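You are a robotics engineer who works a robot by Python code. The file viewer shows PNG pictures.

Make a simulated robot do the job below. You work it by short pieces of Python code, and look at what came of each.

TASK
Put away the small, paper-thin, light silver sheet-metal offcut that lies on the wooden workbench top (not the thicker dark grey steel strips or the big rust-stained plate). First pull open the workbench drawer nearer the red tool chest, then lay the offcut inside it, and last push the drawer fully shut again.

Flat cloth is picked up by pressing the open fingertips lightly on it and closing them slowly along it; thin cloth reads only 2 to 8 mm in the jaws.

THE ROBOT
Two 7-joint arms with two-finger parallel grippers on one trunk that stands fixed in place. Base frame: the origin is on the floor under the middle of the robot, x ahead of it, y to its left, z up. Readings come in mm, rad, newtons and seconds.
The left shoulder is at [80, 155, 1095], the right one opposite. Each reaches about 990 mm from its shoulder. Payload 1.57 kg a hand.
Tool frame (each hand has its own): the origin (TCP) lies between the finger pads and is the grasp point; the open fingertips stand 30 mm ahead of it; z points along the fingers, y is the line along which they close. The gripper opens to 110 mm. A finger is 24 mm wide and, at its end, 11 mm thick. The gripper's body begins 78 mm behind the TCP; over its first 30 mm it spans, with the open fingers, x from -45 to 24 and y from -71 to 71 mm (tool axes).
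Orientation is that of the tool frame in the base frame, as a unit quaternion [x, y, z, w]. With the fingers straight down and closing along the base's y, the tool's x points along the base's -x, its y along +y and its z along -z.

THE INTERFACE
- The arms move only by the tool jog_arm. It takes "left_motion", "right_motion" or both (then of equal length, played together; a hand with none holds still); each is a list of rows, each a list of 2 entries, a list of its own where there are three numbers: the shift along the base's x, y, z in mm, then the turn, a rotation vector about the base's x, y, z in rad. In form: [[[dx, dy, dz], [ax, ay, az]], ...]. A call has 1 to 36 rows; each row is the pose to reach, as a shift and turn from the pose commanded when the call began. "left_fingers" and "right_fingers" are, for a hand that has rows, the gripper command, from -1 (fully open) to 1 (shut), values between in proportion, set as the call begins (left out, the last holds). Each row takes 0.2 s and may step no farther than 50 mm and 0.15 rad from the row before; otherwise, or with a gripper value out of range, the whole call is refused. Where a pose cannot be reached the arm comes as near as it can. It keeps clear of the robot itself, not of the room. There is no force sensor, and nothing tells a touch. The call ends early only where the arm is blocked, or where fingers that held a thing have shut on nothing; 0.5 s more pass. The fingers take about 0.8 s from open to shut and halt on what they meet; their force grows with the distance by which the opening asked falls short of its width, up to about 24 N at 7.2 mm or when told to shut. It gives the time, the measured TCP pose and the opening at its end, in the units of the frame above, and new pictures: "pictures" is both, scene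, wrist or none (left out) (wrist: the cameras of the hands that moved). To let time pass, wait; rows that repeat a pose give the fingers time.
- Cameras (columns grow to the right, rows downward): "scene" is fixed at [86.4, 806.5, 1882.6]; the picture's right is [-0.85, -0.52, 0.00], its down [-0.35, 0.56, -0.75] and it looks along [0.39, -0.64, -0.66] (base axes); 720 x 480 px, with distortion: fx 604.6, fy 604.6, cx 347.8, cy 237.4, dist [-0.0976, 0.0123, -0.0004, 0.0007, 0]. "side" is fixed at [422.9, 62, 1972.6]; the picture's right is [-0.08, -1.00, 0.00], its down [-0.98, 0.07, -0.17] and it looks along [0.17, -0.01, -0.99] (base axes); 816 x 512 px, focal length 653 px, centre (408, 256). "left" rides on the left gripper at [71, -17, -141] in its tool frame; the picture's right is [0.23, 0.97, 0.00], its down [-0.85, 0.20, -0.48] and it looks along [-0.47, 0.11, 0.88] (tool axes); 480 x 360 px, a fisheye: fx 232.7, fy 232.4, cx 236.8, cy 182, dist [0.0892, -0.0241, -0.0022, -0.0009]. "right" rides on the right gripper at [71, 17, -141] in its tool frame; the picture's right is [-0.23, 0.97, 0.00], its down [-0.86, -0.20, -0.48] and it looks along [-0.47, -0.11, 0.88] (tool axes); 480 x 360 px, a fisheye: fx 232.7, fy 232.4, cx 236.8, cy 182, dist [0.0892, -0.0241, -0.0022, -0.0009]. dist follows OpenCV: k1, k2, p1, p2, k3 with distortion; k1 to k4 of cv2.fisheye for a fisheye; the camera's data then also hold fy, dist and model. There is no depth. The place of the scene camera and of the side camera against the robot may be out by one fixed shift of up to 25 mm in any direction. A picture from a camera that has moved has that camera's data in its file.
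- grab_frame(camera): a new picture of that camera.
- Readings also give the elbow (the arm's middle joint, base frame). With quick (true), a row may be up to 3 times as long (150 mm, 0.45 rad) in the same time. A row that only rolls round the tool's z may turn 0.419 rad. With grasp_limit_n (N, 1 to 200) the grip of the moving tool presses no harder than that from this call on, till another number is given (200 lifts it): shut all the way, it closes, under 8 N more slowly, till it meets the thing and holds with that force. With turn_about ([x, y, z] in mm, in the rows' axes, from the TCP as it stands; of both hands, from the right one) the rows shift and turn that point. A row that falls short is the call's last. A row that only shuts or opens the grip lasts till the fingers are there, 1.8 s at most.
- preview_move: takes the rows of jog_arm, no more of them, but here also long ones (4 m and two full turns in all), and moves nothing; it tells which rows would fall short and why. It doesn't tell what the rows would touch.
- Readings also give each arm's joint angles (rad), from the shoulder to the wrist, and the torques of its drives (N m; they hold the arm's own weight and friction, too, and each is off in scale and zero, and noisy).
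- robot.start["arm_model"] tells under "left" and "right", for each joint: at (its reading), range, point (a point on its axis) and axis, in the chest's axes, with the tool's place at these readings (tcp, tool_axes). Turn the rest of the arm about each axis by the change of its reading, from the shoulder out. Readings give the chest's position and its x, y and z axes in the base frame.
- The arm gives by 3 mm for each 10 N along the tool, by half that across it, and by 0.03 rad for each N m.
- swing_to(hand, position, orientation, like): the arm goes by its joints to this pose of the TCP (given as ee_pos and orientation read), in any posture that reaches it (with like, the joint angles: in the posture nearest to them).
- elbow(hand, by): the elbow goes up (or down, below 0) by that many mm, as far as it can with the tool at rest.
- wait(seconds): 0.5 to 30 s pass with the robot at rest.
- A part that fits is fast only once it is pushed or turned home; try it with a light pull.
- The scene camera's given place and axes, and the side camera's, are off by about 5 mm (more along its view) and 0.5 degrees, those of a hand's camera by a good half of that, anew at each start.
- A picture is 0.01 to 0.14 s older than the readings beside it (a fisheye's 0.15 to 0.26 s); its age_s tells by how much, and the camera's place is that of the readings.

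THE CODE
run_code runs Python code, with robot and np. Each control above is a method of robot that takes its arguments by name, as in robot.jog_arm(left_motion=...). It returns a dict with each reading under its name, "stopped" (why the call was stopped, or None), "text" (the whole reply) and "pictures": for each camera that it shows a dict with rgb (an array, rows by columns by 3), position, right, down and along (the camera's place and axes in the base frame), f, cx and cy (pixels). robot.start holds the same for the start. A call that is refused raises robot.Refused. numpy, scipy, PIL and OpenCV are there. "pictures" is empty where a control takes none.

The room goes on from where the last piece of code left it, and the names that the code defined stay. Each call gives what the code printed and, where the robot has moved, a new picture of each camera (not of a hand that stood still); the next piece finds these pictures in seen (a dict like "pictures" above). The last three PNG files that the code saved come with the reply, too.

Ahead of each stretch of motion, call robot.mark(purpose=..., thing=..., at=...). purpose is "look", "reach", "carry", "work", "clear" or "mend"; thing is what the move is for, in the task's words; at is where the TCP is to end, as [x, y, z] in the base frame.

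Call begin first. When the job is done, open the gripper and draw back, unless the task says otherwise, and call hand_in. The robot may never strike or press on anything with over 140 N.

Request:
begin()

```text
The code runs in /workdir/runs/start0.
time_s: 0.0
left_ee_pos: [440.7, 260.2, 1156.5]
left_orientation: [-0.001, 1.0, 0.0, 0.0]
left_gripper_width: 110.3
left_joint angles: [0.15, -0.047, -0.005, 1.943, -0.168, 1.223, -0.099]
left_joint torques: [-1.8, -9.16, 2.03, -7.81, 0.01, 0.09, 0.06]
left_elbow: [101.6, 222.6, 1482.2]
right_ee_pos: [592.4, -246.1, 1166.7]
right_orientation: [0.001, 1.0, 0.0, 0.0]
right_gripper_width: 109.8
right_joint angles: [0.079, 0.323, -0.002, 1.449, -0.162, 1.356, -0.045]
right_joint torques: [-0.56, -13.71, 2.01, -6.9, -0.1, -0.07, 0.24]
right_elbow: [242.5, -227.0, 1448.0]
chest position: [82.7, -0.7, 1094.4]
chest axes: [[1.0, 0.0, -0.0027], [0.0, 1.0, 0.0], [0.0027, 0.0, 1.0]]
at 0 s; pictures: scene, right, left, side
```

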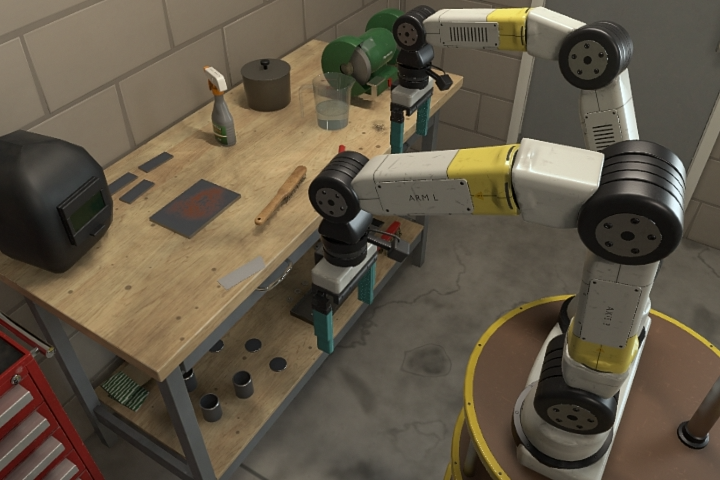

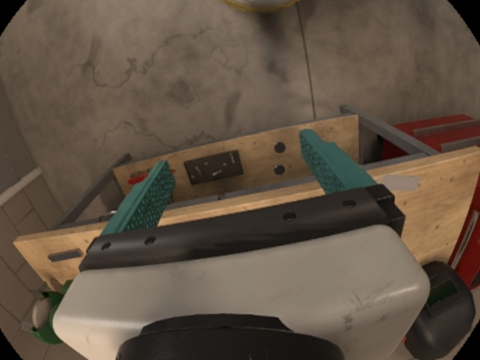

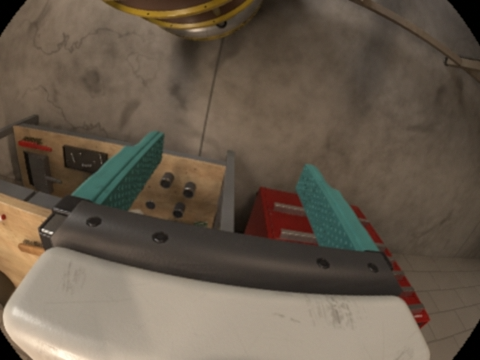

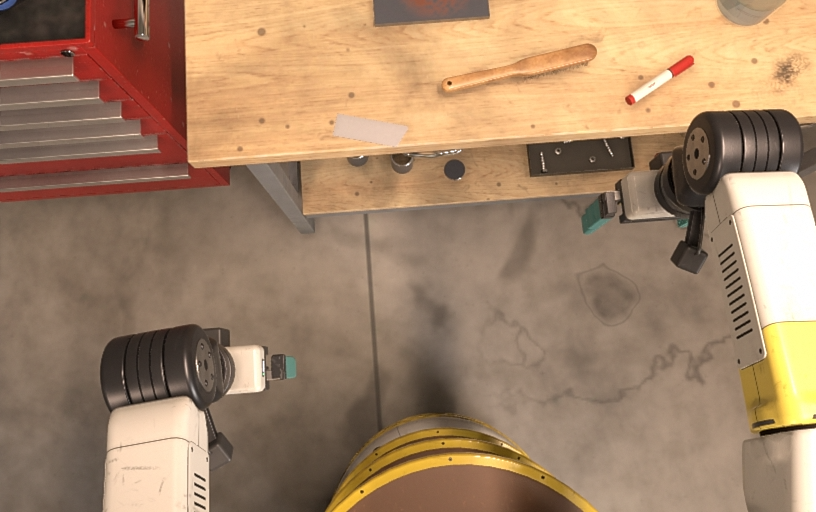

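```python
import cv2, json
from PIL import Image
S=robot.start
print(S.keys())
P=S['pictures']
for k,v in P.items():
    print(k,{a:(b if a!='rgb' else b.shape) for a,b in v.items()})
print(json.dumps(S['arm_model'],default=lambda o:np.array(o).tolist()))
def crop(img,x0,y0,x1,y1,s,name):
    c=cv2.resize(img[y0:y1,x0:x1],None,fx=s,fy=s,interpolation=cv2.INTER_CUBIC)
    Image.fromarray(c).save(name)
crop(P['scene']['rgb'],140,200,380,400,5,'a.png')
crop(P['side']['rgb'],280,80,520,220,5,'b.png')
crop(P['right']['rgb'],0,80,480,300,3,'c.png')
```

```text
dict_keys(['stopped', 'text', 'time_s', 'left_ee_pos', 'left_orientation', 'left_gripper_width', 'left_joint angles', 'left_joint torques', 'left_elbow', 'right_ee_pos', 'right_orientation', 'right_gripper_width', 'right_joint angles', 'right_joint torques', 'right_elbow', 'chest position', 'chest axes', 'pictures', 'arm_model'])
scene {'position': array([  86.4,  806.5, 1882.6]), 'right': array([-0.8515, -0.5243,  0.    ]), 'down': array([-0.3451,  0.5605, -0.7528]), 'along': array([ 0.3947, -0.6411, -0.6582]), 'f': 604.6, 'cx': 347.8, 'cy': 237.4, 'fy': 604.6, 'dist': array([-0.0976,  0.0123, -0.0004,  0.0007,  0.    ]), 'model': 'radial', 'age_s': 0.125, 'rgb': (480, 720, 3)}
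right {'position': array([ 520. , -230.2, 1309.1]), 'right': array([2.283e-01, 9.736e-01, 4.000e-04]), 'down': array([ 0.8547, -0.2007,  0.4787]), 'along': array([ 0.4661, -0.1089, -0.878 ]), 'f': 232.7, 'cx': 236.8, 'cy': 182.0, 'fy': 232.4, 'dist': array([ 0.0892, -0.0241, -0.0022, -0.0009]), 'model': 'fisheye', 'age_s': 0.173, 'rgb': (360, 480, 3)}
left {'position': array([ 369.3,  245.5, 1297.9]), 'right': array([-2.274e-01,  9.738e-01,  5.000e-04]), 'down': array([0.8547, 0.1993, 0.4794]), 'along': array([ 0.4667,  0.1094, -0.8776]), 'f': 232.7, 'cx': 236.8, 'cy': 182.0, 'fy': 232.4, 'dist': array([ 0.0892, -0.0241, -0.0022, -0.0009]), 'model': 'fisheye', 'age_s': 0.206, 'rgb': (360, 480, 3)}
side {'position': array([ 422.9,   62. , 1972.6]), 'right': array([-0.0754, -0.9972,  0.    ]), 'down': array([-0.9831,  0.0744, -0.1671]), 'along': array([ 0.1666, -0.0126, -0.9859]), 'f': 652.9, 'cx': 408.0, 'cy': 256.0, 'age_s': 0.081, 'rgb': (512, 816, 3)}
{"left": {"at": [0.14975, -0.0466, -0.00559, 1.94342, -0.16825, 1.2226, -0.09983], "range": [[-2.25147, 2.25147], [-1.46608, 2.05949], [-2.56563, 2.56563], [0.03491, 2.56563], [-2.86234, 2.86234], [-2.00713, 2.00713], [-3.00197, 3.00197]], "point": [[-2.6, 131.1, -147.7], [-3.0, 155.0, 0.3], [-8.7, 172.9, 116.5], [15.9, 220.9, 388.4], [132.3, 239.0, 386.7], [353.9, 261.1, 307.0], [354.2, 261.1, 237.0]], "axis": [[-0.0027, 0.1593, 0.9872], [-0.1488, 0.9762, -0.1579], [0.0488, -0.1523, -0.9871], [-0.1543, 0.9753, -0.1581], [-0.9368, -0.0936, 0.337], [-0.0996, 0.995, -0.0005], [-0.0044, 0.0, 1.0]], "slides": [false, false, false, false, false, false, false], "tcp": [354.9, 261.1, 64.0], "tool_axes": [[-1.0, 0.0002, -0.0044], [0.0002, 1.0, 0.0], [0.0044, 0.0, -1.0]]}, "right": {"at": [0.07802, 0.32341, -0.00105, 1.44932, -0.16284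, 1.3563, -0.04538], "range": [[-2.25147, 2.25147], [-1.46608, 2.05949], [-2.56563, 2.56563], [0.03491, 2.56563], [-2.86234, 2.86234], [-2.00713, 2.00713], [-3.00197, 3.00197]], "point": [[-2.6, -131.1, -147.7], [-3.0, -155.0, 0.3], [34.0, -175.7, 110.1], [156.7, -224.7, 353.8], [273.1, -236.3, 367.9], [504.2, -246.8, 318.8], [504.6, -246.8, 248.8]], "axis": [[0.0027, 0.1593, -0.9872], [0.0774, 0.9842, 0.159], [0.3142, -0.1755, 0.933], [0.0784, 0.9842, 0.1587], [0.9772, -0.0444, -0.2076], [0.0454, 0.999, 0.0001], [0.0053, -0.0002, -1.0]], "slides": [false, false, false, false, false, false, false], "tcp": [505.5, -246.8, 75.8], "tool_axes": [[-1.0, 0.0001, -0.0053], [0.0001, 1.0, -0.0002], [0.0053, -0.0002, -1.0]]}}
at 0 s; pictures: a.png, b.png, c.png
```

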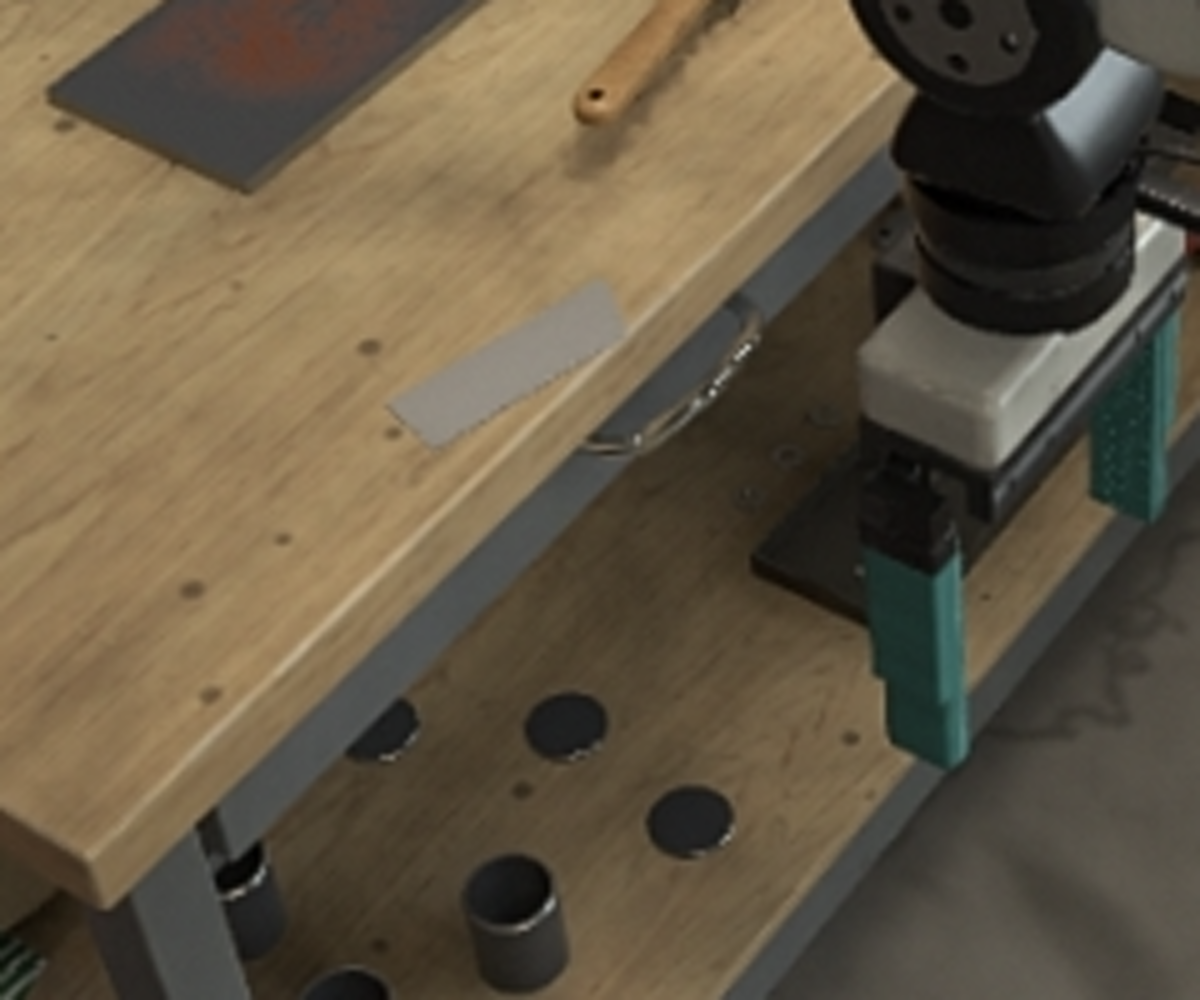

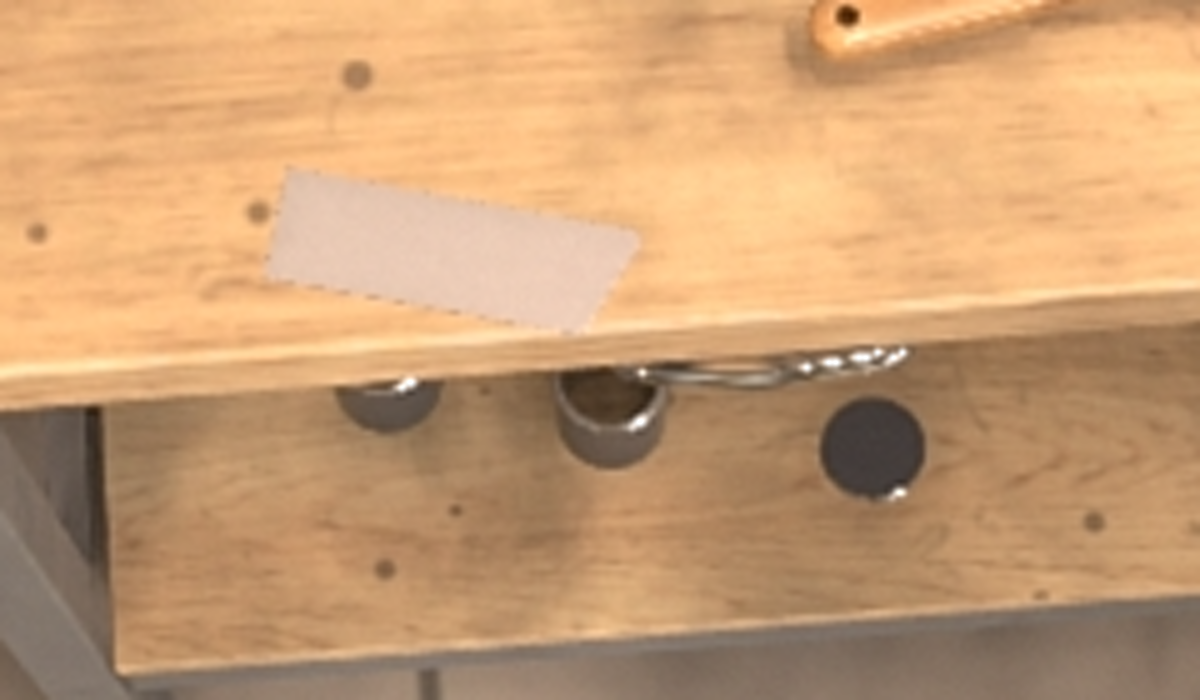

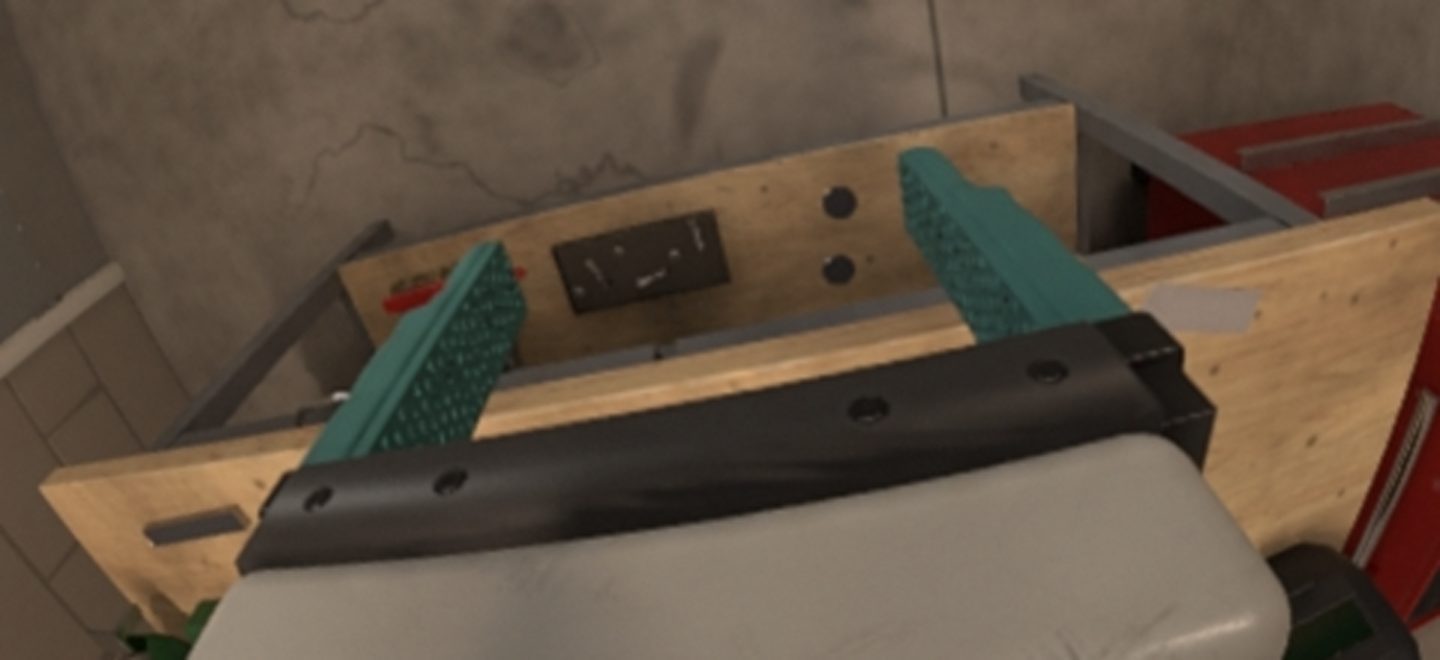

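```python
from scipy.spatial.transform import Rotation as Rot
from scipy.optimize import least_squares
np.set_printoptions(precision=2,suppress=True,linewidth=160)
def K(c): return np.array([[c['f'],0,c['cx']],[0,c.get('fy',c['f']),c['cy']],[0,0,1.]])
def RM(c): return np.array([c['right'],c['down'],c['along']]).T
def ray(c,uv):
    p=np.array(uv,float).reshape(1,1,2)
    m=c.get('model')
    if m=='fisheye': n=cv2.fisheye.undistortPoints(p,K(c),np.array(c['dist'],float))
    elif m=='radial': n=cv2.undistortPoints(p,K(c),np.array(c['dist'],float))
    else: n=cv2.undistortPoints(p,K(c),None)
    d=RM(c)@np.array([*n.ravel(),1.]); return np.array(c['position'],float),d/np.linalg.norm(d)
def proj(c,X):
    X=np.atleast_2d(np.array(X,float)); q=(X-c['position'])@RM(c)
    m=c.get('model'); z=np.zeros(3)
    if m=='fisheye': u,_=cv2.fisheye.projectPoints(q.reshape(-1,1,3),z,z,K(c),np.array(c['dist'],float))
    else: u,_=cv2.projectPoints(q,z,z,K(c),np.array(c['dist'],float) if m=='radial' else None)
    return u.reshape(-1,2)
def tri(obs):
    A=np.zeros((3,3));b=np.zeros(3)
    for c,uv in obs:
        o,d=ray(c,uv);M=np.eye(3)-np.outer(d,d);A+=M;b+=M@o
    X=np.linalg.solve(A,b)
    return X,[np.round(proj(c,X)[0]-uv,1) for c,uv in obs]
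def onz(c,uv,z):
    o,d=ray(c,uv);return o+d*(z-o[2])/d[2]
sc,sd,rr,ll=P['scene'],P['side'],P['right'],P['left']
fa=lambda x,y:(140+(x+.5)/5-.5,200+(y+.5)/5-.5)
fb=lambda x,y:(280+(x+.5)/5-.5,80+(y+.5)/5-.5)
fc=lambda x,y:((x+.5)/3-.5,80+(y+.5)/3-.5)
pts={'o_farL':(fa(388,404),fb(288,167),fc(1247,333)),'o_nearL':(fa(435,449),fb(265,277),fc(1261,291)),'o_nearR':(fa(630,335),fb(580,335),fc(1153,284)),'o_farR':(fa(603,279),fb(643,234),None),
'knot1':(fa(370,347),fb(357,75),fc(1214,370)),'knot2':(fa(393,433),fb(258,212),None),'brushhole':(fa(596,95),fb(848,15),None),'corner':(fa(92,858),(189,163),fc(1428,200)),'disc':(fa(691,821),fb(873,448),fc(839,202)),'knot3':(fa(283,540),fb(37,233),fc(1325,295))}
for k,(a,b,c) in pts.items():
    print(k,*tri([(sc,a),(sd,b)]))
    if c: print('    ',*tri([(sc,a),(sd,b),(rr,c)]), tri([(sd,b),(rr,c)])[0])
crop(P['left']['rgb'],0,100,330,300,4,'a.png')
crop(P['scene']['rgb'],0,0,720,480,2,'b.png')
crop(P['side']['rgb'],0,0,816,512,2,'c.png')
```

```text
o_farL [848.84 146.62 916.29] [array([-3.4, -1.3]), array([2.4, 4.4])]
     [858.16 140.82 901.06] [array([-3.9,  0.4]), array([6.3, 2.4]), array([ 1.9, -0.8])] [872.78 152.33 881.91]
o_nearL [811.27 157.01 916.16] [array([-3.1, -1.1]), array([2.1, 3.9])]
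     [821.33 150.67 899.12] [array([-3.7,  0.8]), array([6.6, 1.5]), array([ 2.2, -1. ])] [834.78 162.76 879.  ]
o_nearR [782.86  52.13 914.97] [array([-3.2, -1. ]), array([2.2, 4.1])]
     [792.03  44.21 898.38] [array([-3.5,  0.7]), array([6.5, 1.8]), array([ 2.3, -1. ])] [806.41  54.03 874.97]
o_farR [817.04  28.26 914.89] [array([-3.1, -1. ]), array([2.1, 4. ])]
knot1 [881.2  121.49 914.81] [array([-3.2, -1.2]), array([2.2, 4.2])]
     [891.12 115.02 898.35] [array([-3.5,  0.7]), array([6.3, 2.3]), array([ 2. , -0.4])] [907.1  126.15 877.6 ]
knot2 [835.12 158.22 914.58] [array([-3.1, -1.1]), array([2.1, 3.9])]
brushhole [873.17 -44.08 952.87] [array([-3. , -1.1]), array([2.2, 4.3])]
corner [781.89 400.94 914.73] [array([-3. , -1.1]), array([2. , 3.3])]
     [798.87 396.2  875.41] [array([-3.1,  5.3]), array([11.9,  0.6]), array([4.3, 1.4])] [816.19 430.28 834.11]
disc [ 931.11 -106.64  264.46] [array([-2.8, -0.8]), array([1.7, 3.2])]
     [ 937.91 -112.88  250.8 ] [array([-3. , -0.4]), array([3.4, 2.1]), array([ 0.7, -0.7])] [ 962.53 -110.08  193.65]
knot3 [833.22 233.37 914.81] [array([-3.2, -1.2]), array([2.2, 3.9])]
     [843.39 228.42 898.13] [array([-3.8,  0.7]), array([6.5, 1.5]), array([ 2. , -0.9])] [856.47 241.86 879.71]
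at 0 s; pictures: a.png, b.png, c.png
```

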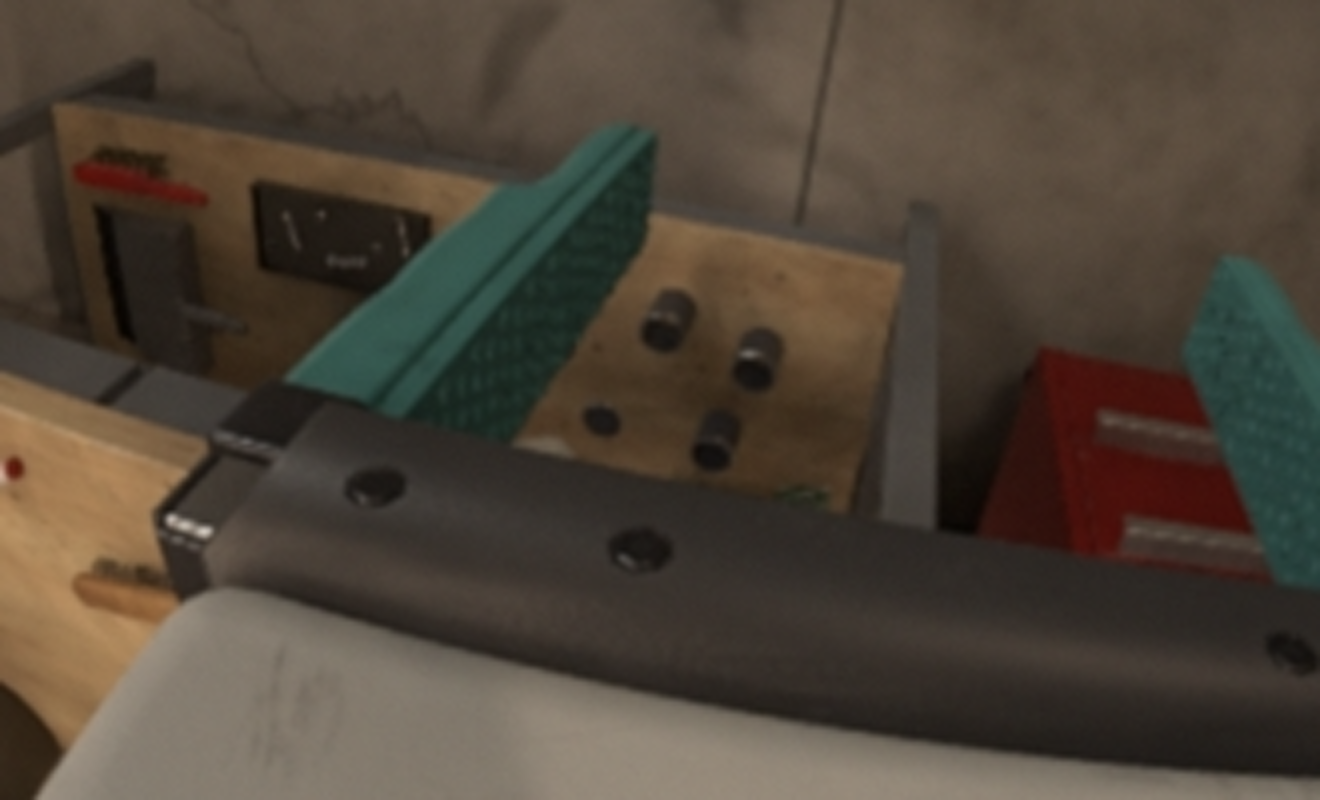

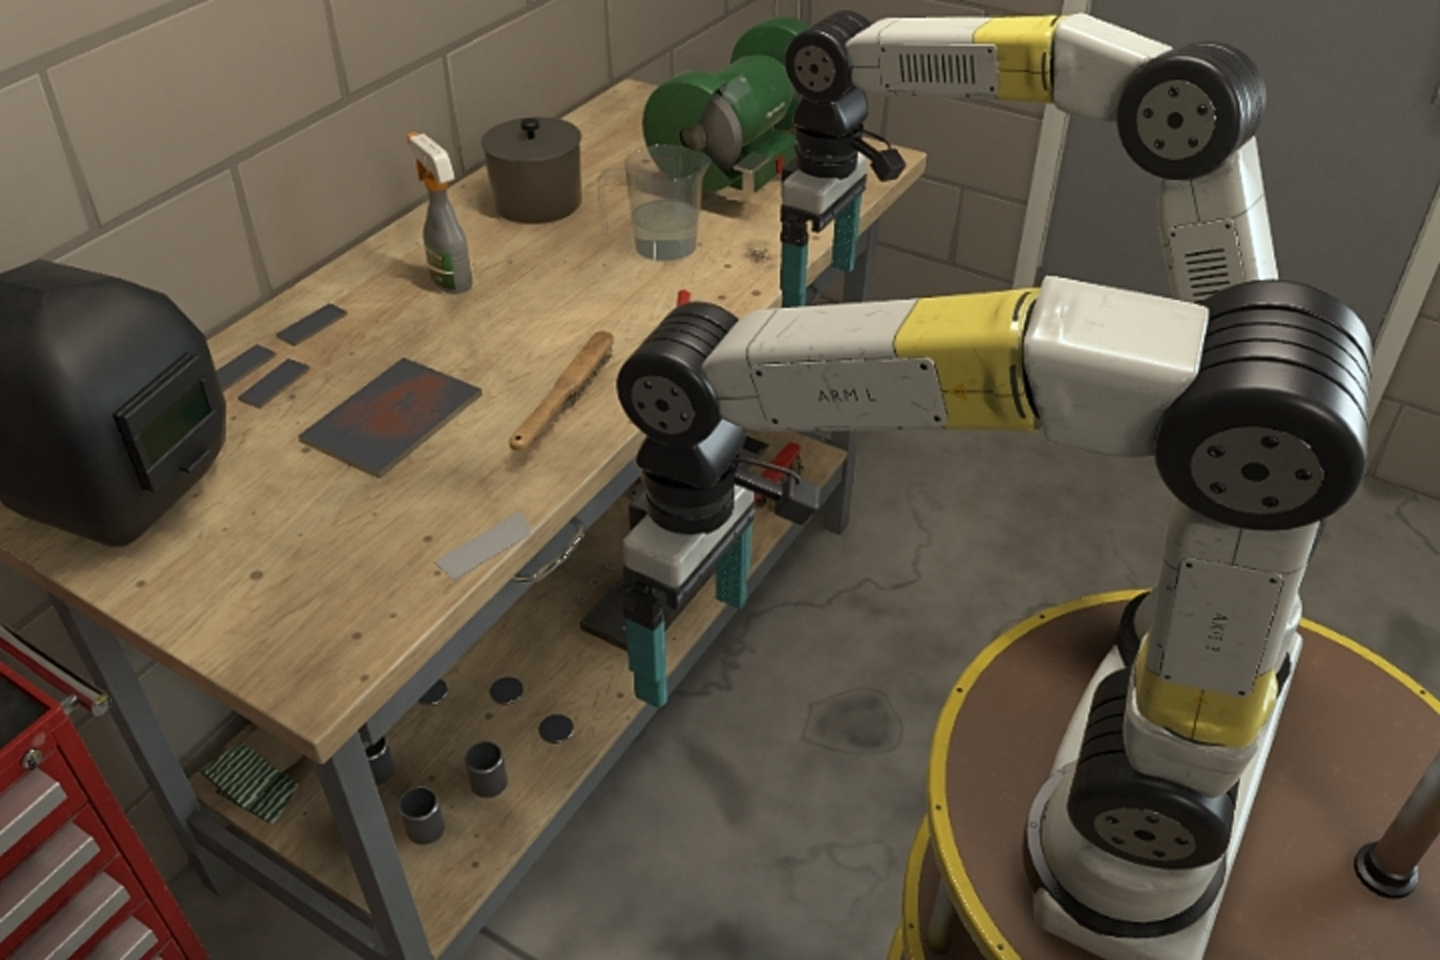

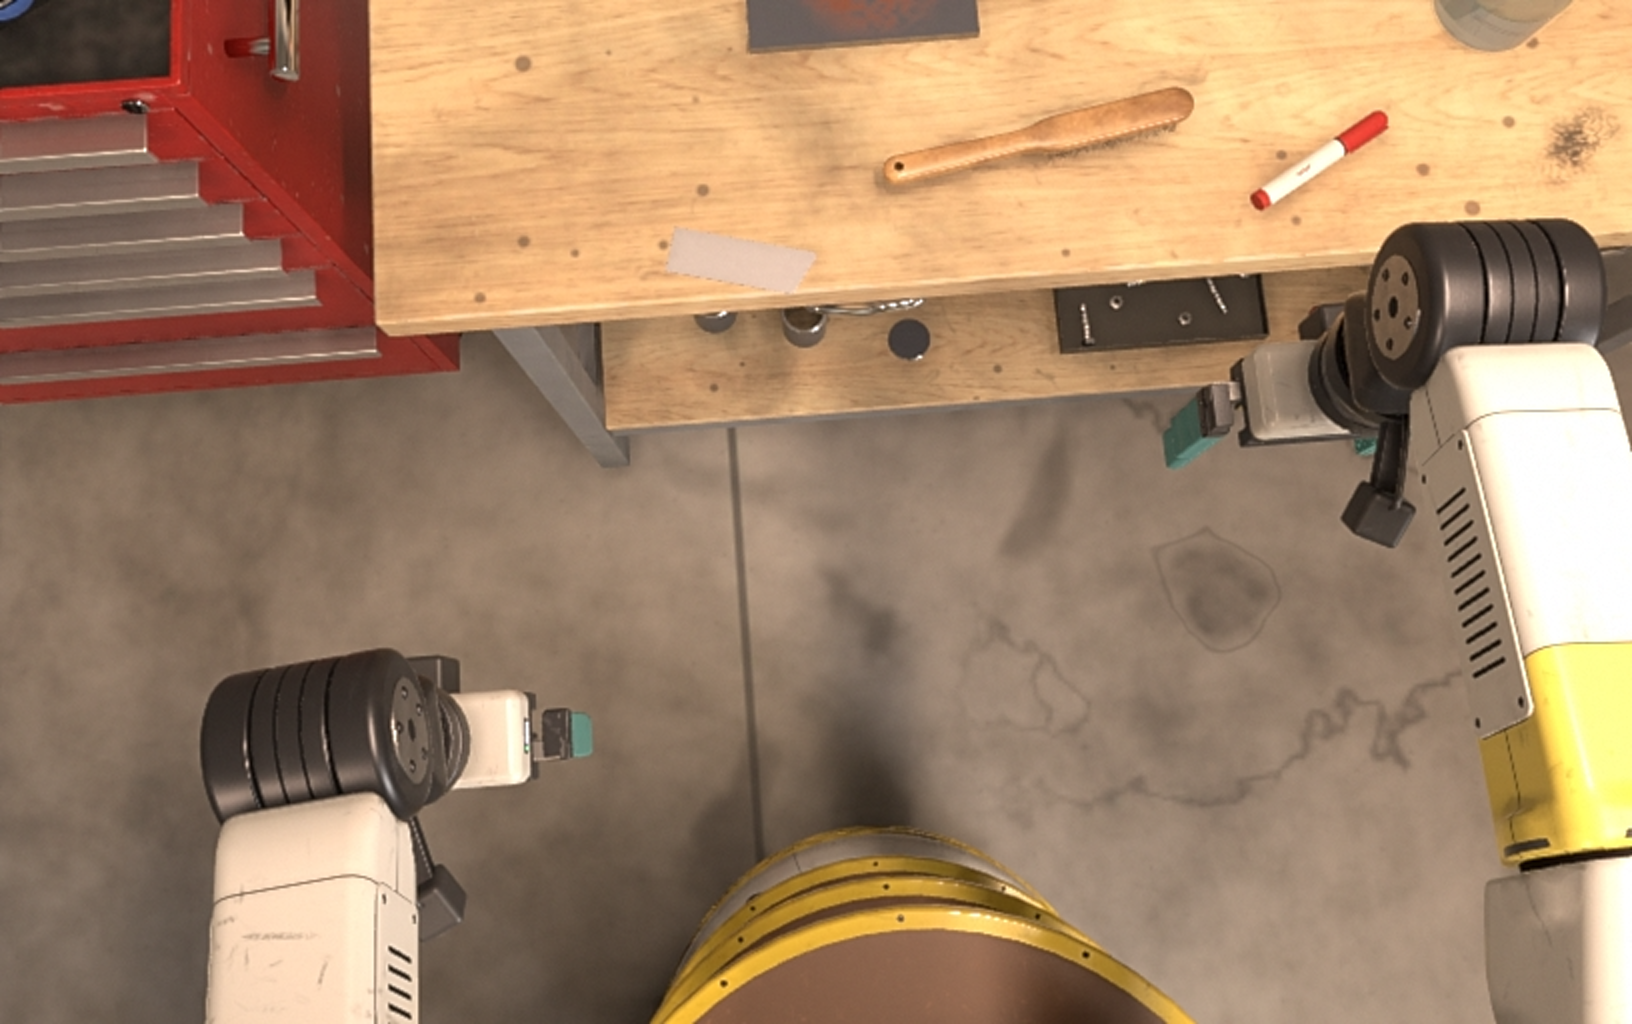

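```python
def gcrop(img,x0,y0,x1,y1,s,step=10,gain=1.0):
    c=cv2.resize(img[y0:y1,x0:x1],None,fx=s,fy=s,interpolation=cv2.INTER_CUBIC)
    c=np.clip(c.astype(float)*gain,0,255).astype(np.uint8)
    for x in range((x0//step+1)*step,x1,step):
        X=int((x-x0+.5)*s);cv2.line(c,(X,0),(X,8),(255,255,0),1);cv2.putText(c,str(x),(X-12,20),0,.38,(255,255,0),1)
    for y in range((y0//step+1)*step,y1,step):
        Y=int((y-y0+.5)*s);cv2.line(c,(0,Y),(8,Y),(255,255,0),1);cv2.putText(c,str(y),(10,Y+4),0,.38,(255,255,0),1)
    return c
def sv(a,n): Image.fromarray(a).save(n)
def avg(cam,n=6):
    fr=[robot.grab_frame(camera=cam) for _ in range(n)]
    fr=[f['pictures'][cam] if 'pictures' in f else f for f in fr]
    c=dict(fr[-1]);c['rgb']=np.mean([f['rgb'] for f in fr],0).round().astype(np.uint8);return c
A0={k:avg(k) for k in ['scene','side','left','right']}
sv(np.hstack([gcrop(A0['scene']['rgb'],300,265,390,365,8,gain=1.5),gcrop(A0['scene']['rgb'],370,70,460,170,8,gain=1.5)]),'a.png')
sv(np.hstack([gcrop(A0['side']['rgb'],240,330,320,410,9),gcrop(A0['side']['rgb'],570,170,650,250,9)]),'b.png')
sv(gcrop(A0['left']['rgb'],0,0,480,360,3,20,1.4),'c.png')
for h in ['left','right']:
    p=np.array(S[h+'_ee_pos']);R=Rot.from_quat(S[h+'_orientation']).as_matrix()
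    for sx in(-12,12):
        for y in(-66,-55,55,66):
            X=p+R@[sx,y,30];print(h,sx,y,X,proj(sc,X),proj(sd,X),proj(P[h],X))
```

```text
left -12 -66 [ 452.83  194.22 1126.5 ] [[353.06 295.51]] [[303.45 350.95]] [[152.54 156.4 ]]
left -12 -55 [ 452.81  205.22 1126.5 ] [[349.71 299.53]] [[294.88 351.62]] [[165.36 158.97]]
left -12 55 [ 452.59  315.22 1126.5 ] [[313.68 342.8 ]] [[209.02 358.34]] [[293.7  185.39]]
left -12 66 [ 452.57  326.22 1126.5 ] [[309.79 347.46]] [[200.42 359.02]] [[305.28 187.84]]
left 12 -66 [ 428.83  194.18 1126.5 ] [[365.16 300.89]] [[304.4  369.88]] [[154.84 128.57]]
left 12 -55 [ 428.81  205.18 1126.5 ] [[361.87 304.98]] [[295.79 370.56]] [[168.35 131.14]]
left 12 55 [ 428.59  315.18 1126.5 ] [[326.35 349.08]] [[209.53 377.35]] [[303.3  160.46]]
left 12 66 [ 428.57  326.18 1126.5 ] [[322.52 353.83]] [[200.88 378.03]] [[315.31 163.38]]
right -12 -66 [ 604.27 -312.12 1136.7 ] [[409.88 133.25]] [[681.16 205.49]] [[167.7  188.76]]
right -12 -55 [ 604.29 -301.12 1136.7 ] [[407.72 135.35]] [[672.86 206.09]] [[179.18 186.33]]
right -12 55 [ 604.51 -191.12 1136.7 ] [[384.82 157.63]] [[589.75 212.07]] [[306.51 159.95]]
right -12 66 [ 604.53 -180.12 1136.7 ] [[382.39 160.  ]] [[581.42 212.67]] [[319.26 157.37]]
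right 12 -66 [ 580.27 -312.08 1136.7 ] [[419.06 136.13]] [[683.78 223.27]] [[157.69 164.55]]
right 12 -55 [ 580.29 -301.08 1136.7 ] [[416.93 138.25]] [[675.44 223.88]] [[169.59 161.64]]
right 12 55 [ 580.51 -191.08 1136.7 ] [[394.38 160.85]] [[591.95 229.92]] [[303.43 132.37]]
right 12 66 [ 580.53 -180.08 1136.7 ] [[391.98 163.25]] [[583.59 230.52]] [[316.87 129.77]]
at 0 s; pictures: a.png, b.png, c.png
```

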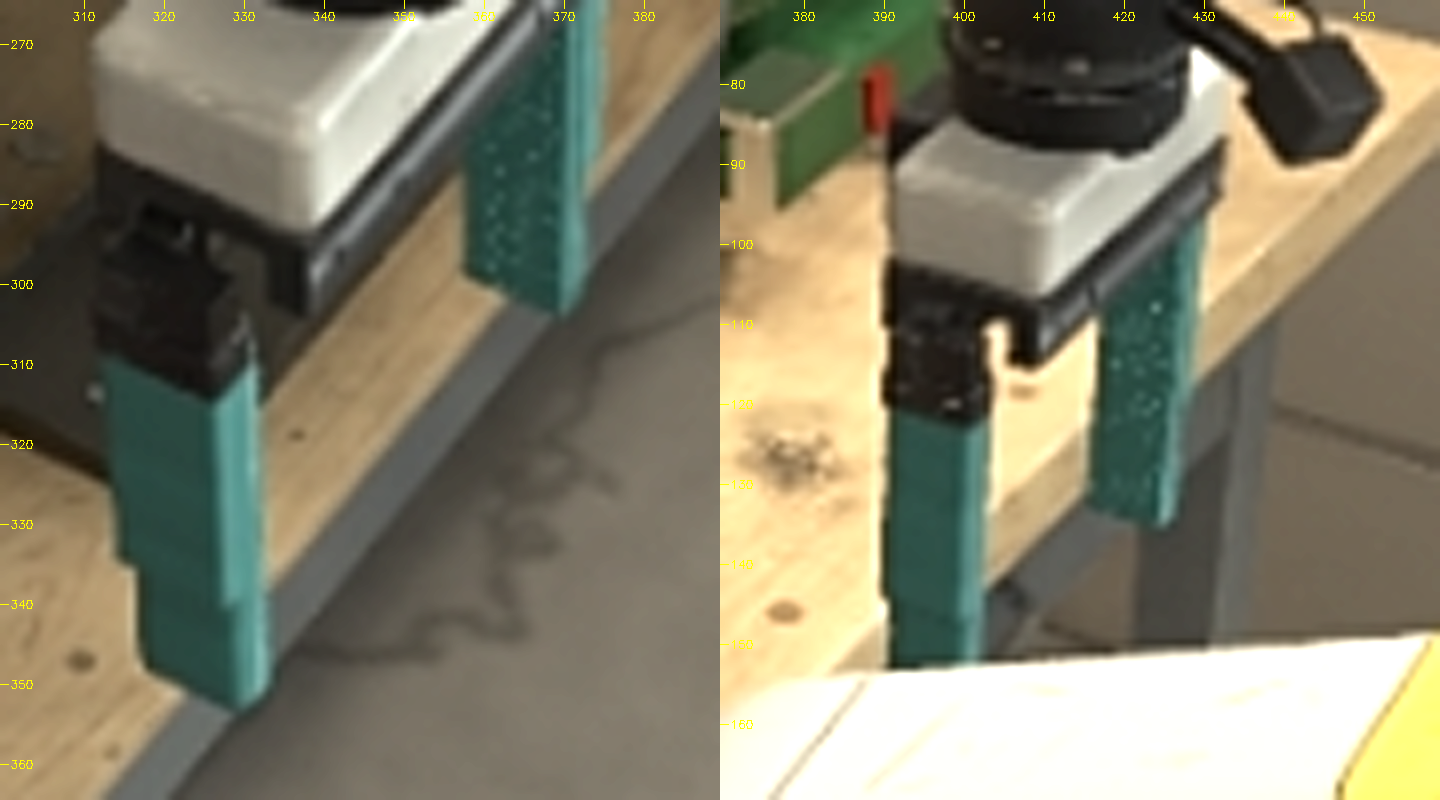

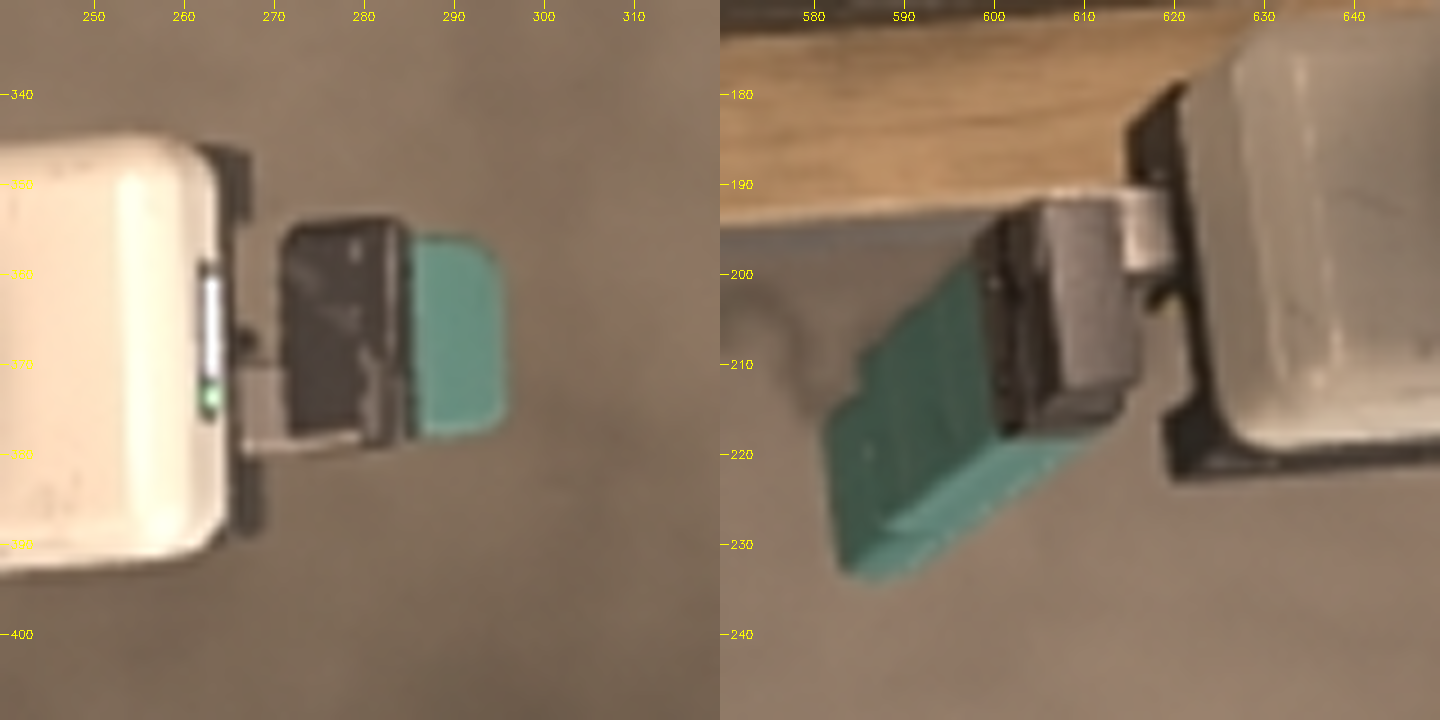

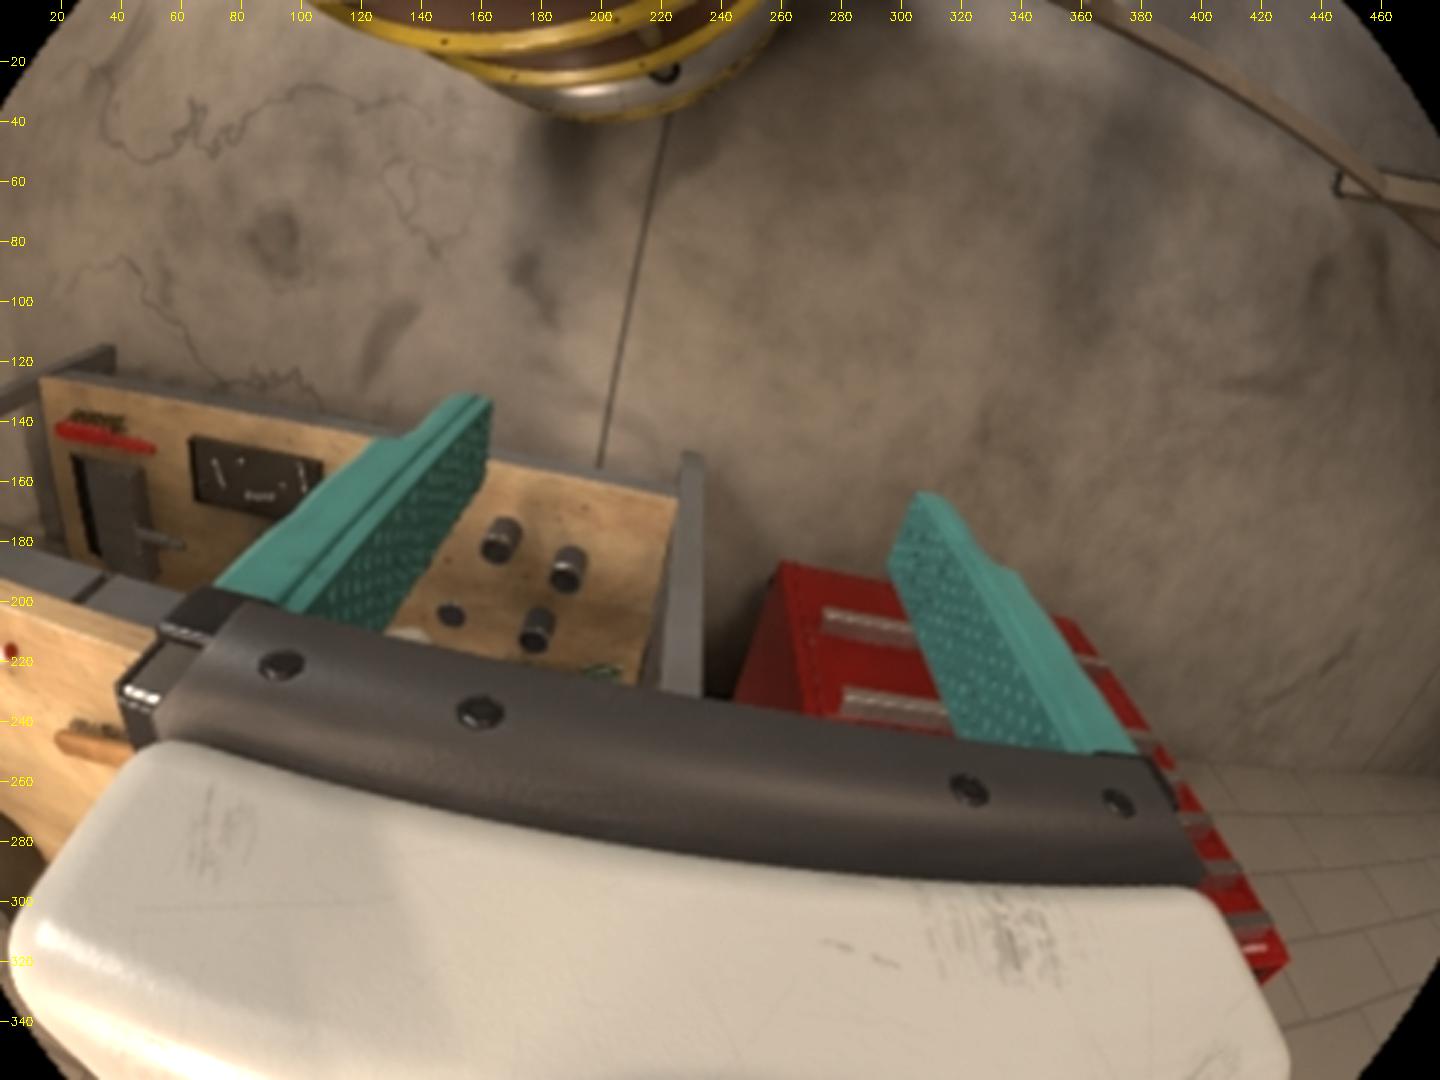

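```python
def pose(r,h): return np.array(r[h+'_ee_pos'],float),Rot.from_quat(r[h+'_orientation']).as_matrix()
def tp(r,h,v):
    p,R=pose(r,h);return p+R@np.array(v,float)
def corr(c,x,local):
    c=dict(c);R=RM(c)
    c['position']=np.array(c['position'])+(R@x[:3] if local else x[:3])
    R=R@Rot.from_rotvec(x[3:6]).as_matrix();c['right'],c['down'],c['along']=R.T;return c
names=['scene','side','left','right']
f3=lambda x,y:((x+.5)/3-.5,(y+.5)/3-.5)
f2=lambda x,y:((x+.5)/2-.5,(y+.5)/2-.5)
known=[('scene',sc,tp(S,'left',[12,66,30]),(329.5,353.7)),('scene',sc,tp(S,'left',[-12,66,30]),(317,348)),('scene',sc,tp(S,'left',[12,-55,30]),(369.5,304.5)),('scene',sc,tp(S,'left',[-12,-55,30]),(357.7,299)),
('scene',sc,tp(S,'right',[-12,-55,30]),(415.5,133)),('scene',sc,tp(S,'right',[12,-55,30]),(425,135.9)),
('side',sd,tp(S,'left',[0,-66,30]),(295.5,366.8)),('side',sd,tp(S,'right',[-12,66,30]),(580.7,216)),('side',sd,tp(S,'right',[12,66,30]),(582.7,234.3)),
('left',ll,tp(S,'left',[12,-55,30]),f3(497,398)),('left',ll,tp(S,'left',[12,55,30]),f3(915,488)),('left',ll,tp(S,'left',[-12,55,30]),f3(886,563))]
feat={}
for k,(a,b,c) in pts.items():
    feat[k]=[('scene',sc,a),('side',sd,b)]+([('right',rr,c)] if c and k!='corner' else [])
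feat['pipe']=[('scene',sc,fa(510,892)),('side',sd,fb(610,385)),('left',ll,f3(497,549))]
feat['shelfL']=[('scene',sc,f2(437,958)),('side',sd,fb(117,675)),('left',ll,f3(679,497)),('right',rr,fc(1074,103))]
feat['shelfR']=[('scene',sc,f2(846,449)),('left',ll,f3(41,378)),('right',rr,fc(340,266))]
feat['pipe2']=[('scene',sc,f2(419,804)),('left',ll,f3(566,577))]
feat['knot4']=[('scene',sc,fa(192,590)),('side',sd,f2(523,241)),('right',rr,fc(1354,299))]
feat['knot5']=[('scene',sc,fa(210,694)),('side',sd,f2(480,297)),('right',rr,fc(1393,243))]
feat['knot6']=[('scene',sc,f2(256,575)),('side',sd,f2(523,63)),('right',rr,fc(1311,441))]
feat['knot7']=[('scene',sc,f2(756,293)),('side',sd,f2(1472,207))]
feat['burn']=[('scene',sc,f2(757,254)),('side',sd,f2(1577,142))]
ontop=['o_farL','o_nearL','o_nearR','o_farR','knot1','knot2','knot3','knot4','knot5','knot6','knot7','burn']
def bundle(verbose=True):
    global CX,FX,ZT
    ks=list(feat);X0=np.array([tri([(c,uv) for _,c,uv in feat[k]])[0] for k in ks])
    def res(x,show=False):
        cx={n:x[6*i:6*i+6] for i,n in enumerate(names)};zt=x[24];X=x[25:].reshape(-1,3);r=[]
        cache={}
        def cc(n,c):
            if id(c) not in cache: cache[id(c)]=corr(c,cx[n],n in('left','right'))
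            return cache[id(c)]
        for n in names:
            h=n in('left','right');r+=list(cx[n][:3]/(2.5 if h else 14))+list(cx[n][3:]/(0.005 if h else 0.008))
        for n,c,Xk,uv in known:
            e=proj(cc(n,c),Xk)[0]-uv;r+=list(e/(1.5 if n in('left','right') else 0.8))
            if show: print('known',n,e)
        for k,Xk in zip(ks,X):
            es=[proj(cc(n,c),Xk)[0]-uv for n,c,uv in feat[k]]
            for e in es:r+=list(e/0.5)
            if k in ontop:r.append((Xk[2]-zt)/0.4)
            if show: print(k,Xk,np.round(es,1).tolist())
        return np.array(r)
    s=least_squares(res,np.r_[np.zeros(24),900,X0.ravel()],loss='soft_l1',x_scale=np.r_[np.tile([1,1,1,.001,.001,.001],4),np.ones(1+X0.size)])
    if verbose:res(s.x,True)
    CX={n:s.x[6*i:6*i+6] for i,n in enumerate(names)};FX=dict(zip(ks,s.x[25:].reshape(-1,3)));ZT=s.x[24]
    cov=np.linalg.inv(s.jac.T@s.jac);print('ZT',ZT,np.sqrt(np.diag(cov))[24:28])
    for n in names:print(n,CX[n][:3],np.degrees(CX[n][3:]))
def C(n,c): return corr(c,CX[n],n in('left','right'))
bundle()
sv(gcrop(A0['scene']['rgb'],205,240,315,310,12,gain=1.4),'a.png')
sv(gcrop(A0['side']['rgb'],320,100,480,180,9),'b.png')
```

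```text
known scene [0.48 0.33]
known scene [-0.01 -0.48]
known scene [ 0.3 -0.1]
known scene [-0.29 -0.16]
known scene [-0.25 -0.03]
known scene [-0.4  -0.01]
known side [-0.24  0.28]
known side [-0.24 -0.15]
known side [-0.07 -0.11]
known left [ 1.46 -0.31]
known left [-0.74 -0.18]
known left [-0.95  0.03]
o_farL [863.02 142.48 897.98] [[-0.6, 0.2], [0.1, 0.2], [-0.8, -0.1]]
o_nearL [825.11 152.26 897.91] [[-0.1, 0.3], [0.2, -0.1], [-0.0, -0.2]]
o_nearR [796.53  47.02 897.79] [[-0.1, 0.0], [0.5, 0.1], [0.9, 0.1]]
o_farR [830.65  23.82 897.88] [[-0.1, 0.2], [0.1, 0.0]]
knot1 [894.52 117.13 897.82] [[-0.0, -0.0], [0.1, 0.1], [0.2, 0.2]]
knot2 [848.18 153.74 897.84] [[0.1, -0.0], [-0.0, -0.0]]
brushhole [886.42 -47.94 937.06] [[-0.1, -0.0], [0.0, 0.1]]
corner [794.62 396.1  896.58] [[0.6, 0.2], [-0.2, -0.4]]
disc [ 945.29 -109.94  248.58] [[-0.1, 0.0], [0.1, 0.1], [0.0, 0.1]]
knot3 [846.19 228.95 897.88] [[0.0, -0.0], [-0.1, -0.0], [-0.3, -0.1]]
pipe [970.76  30.83 316.52] [[0.6, -0.1], [-0.1, -0.6], [0.5, -0.3]]
shelfL [850.88 305.07 241.4 ] [[-0.5, -0.2], [0.1, 0.3], [0.1, 0.3], [-0.3, -0.5]]
shelfR [ 843.5  -963.95  284.92] [[0.1, 0.3], [-0.4, 0.2], [0.0, 0.1]]
pipe2 [1008.    146.78  302.62] [[-0.0, -0.0], [0.0, -0.0]]
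knot4 [859.97 271.67 897.81] [[-0.0, -0.0], [0.1, -0.0], [0.3, -0.0]]
knot5 [812.97 309.82 897.84] [[0.1, 0.0], [-0.0, 0.1], [0.0, 0.2]]
knot6 [1022.36  266.05  897.79] [[0.1, -0.2], [-0.1, 0.1], [0.1, 0.1]]
knot7 [ 830.78 -535.84  897.84] [[-0.1, -0.2], [-0.0, 0.1]]
burn [ 883.07 -634.93  897.83] [[0.6, -0.2], [-0.2, -0.2]]
ZT 897.8518961943518 [2.48 2.01 1.43 2.51]
scene [ 10.64  -5.75 -14.23] [ 0.05 -0.39 -0.04]
side [  9.57  -7.7  -20.34] [-0.1   0.01 -0.1 ]
left [ 0.16 -1.44  3.02] [ 0.02  0.07 -0.16]
right [ 1.94  1.14 -1.89] [-0.07  0.24 -0.18]
at 0 s; pictures: a.png, b.png
```

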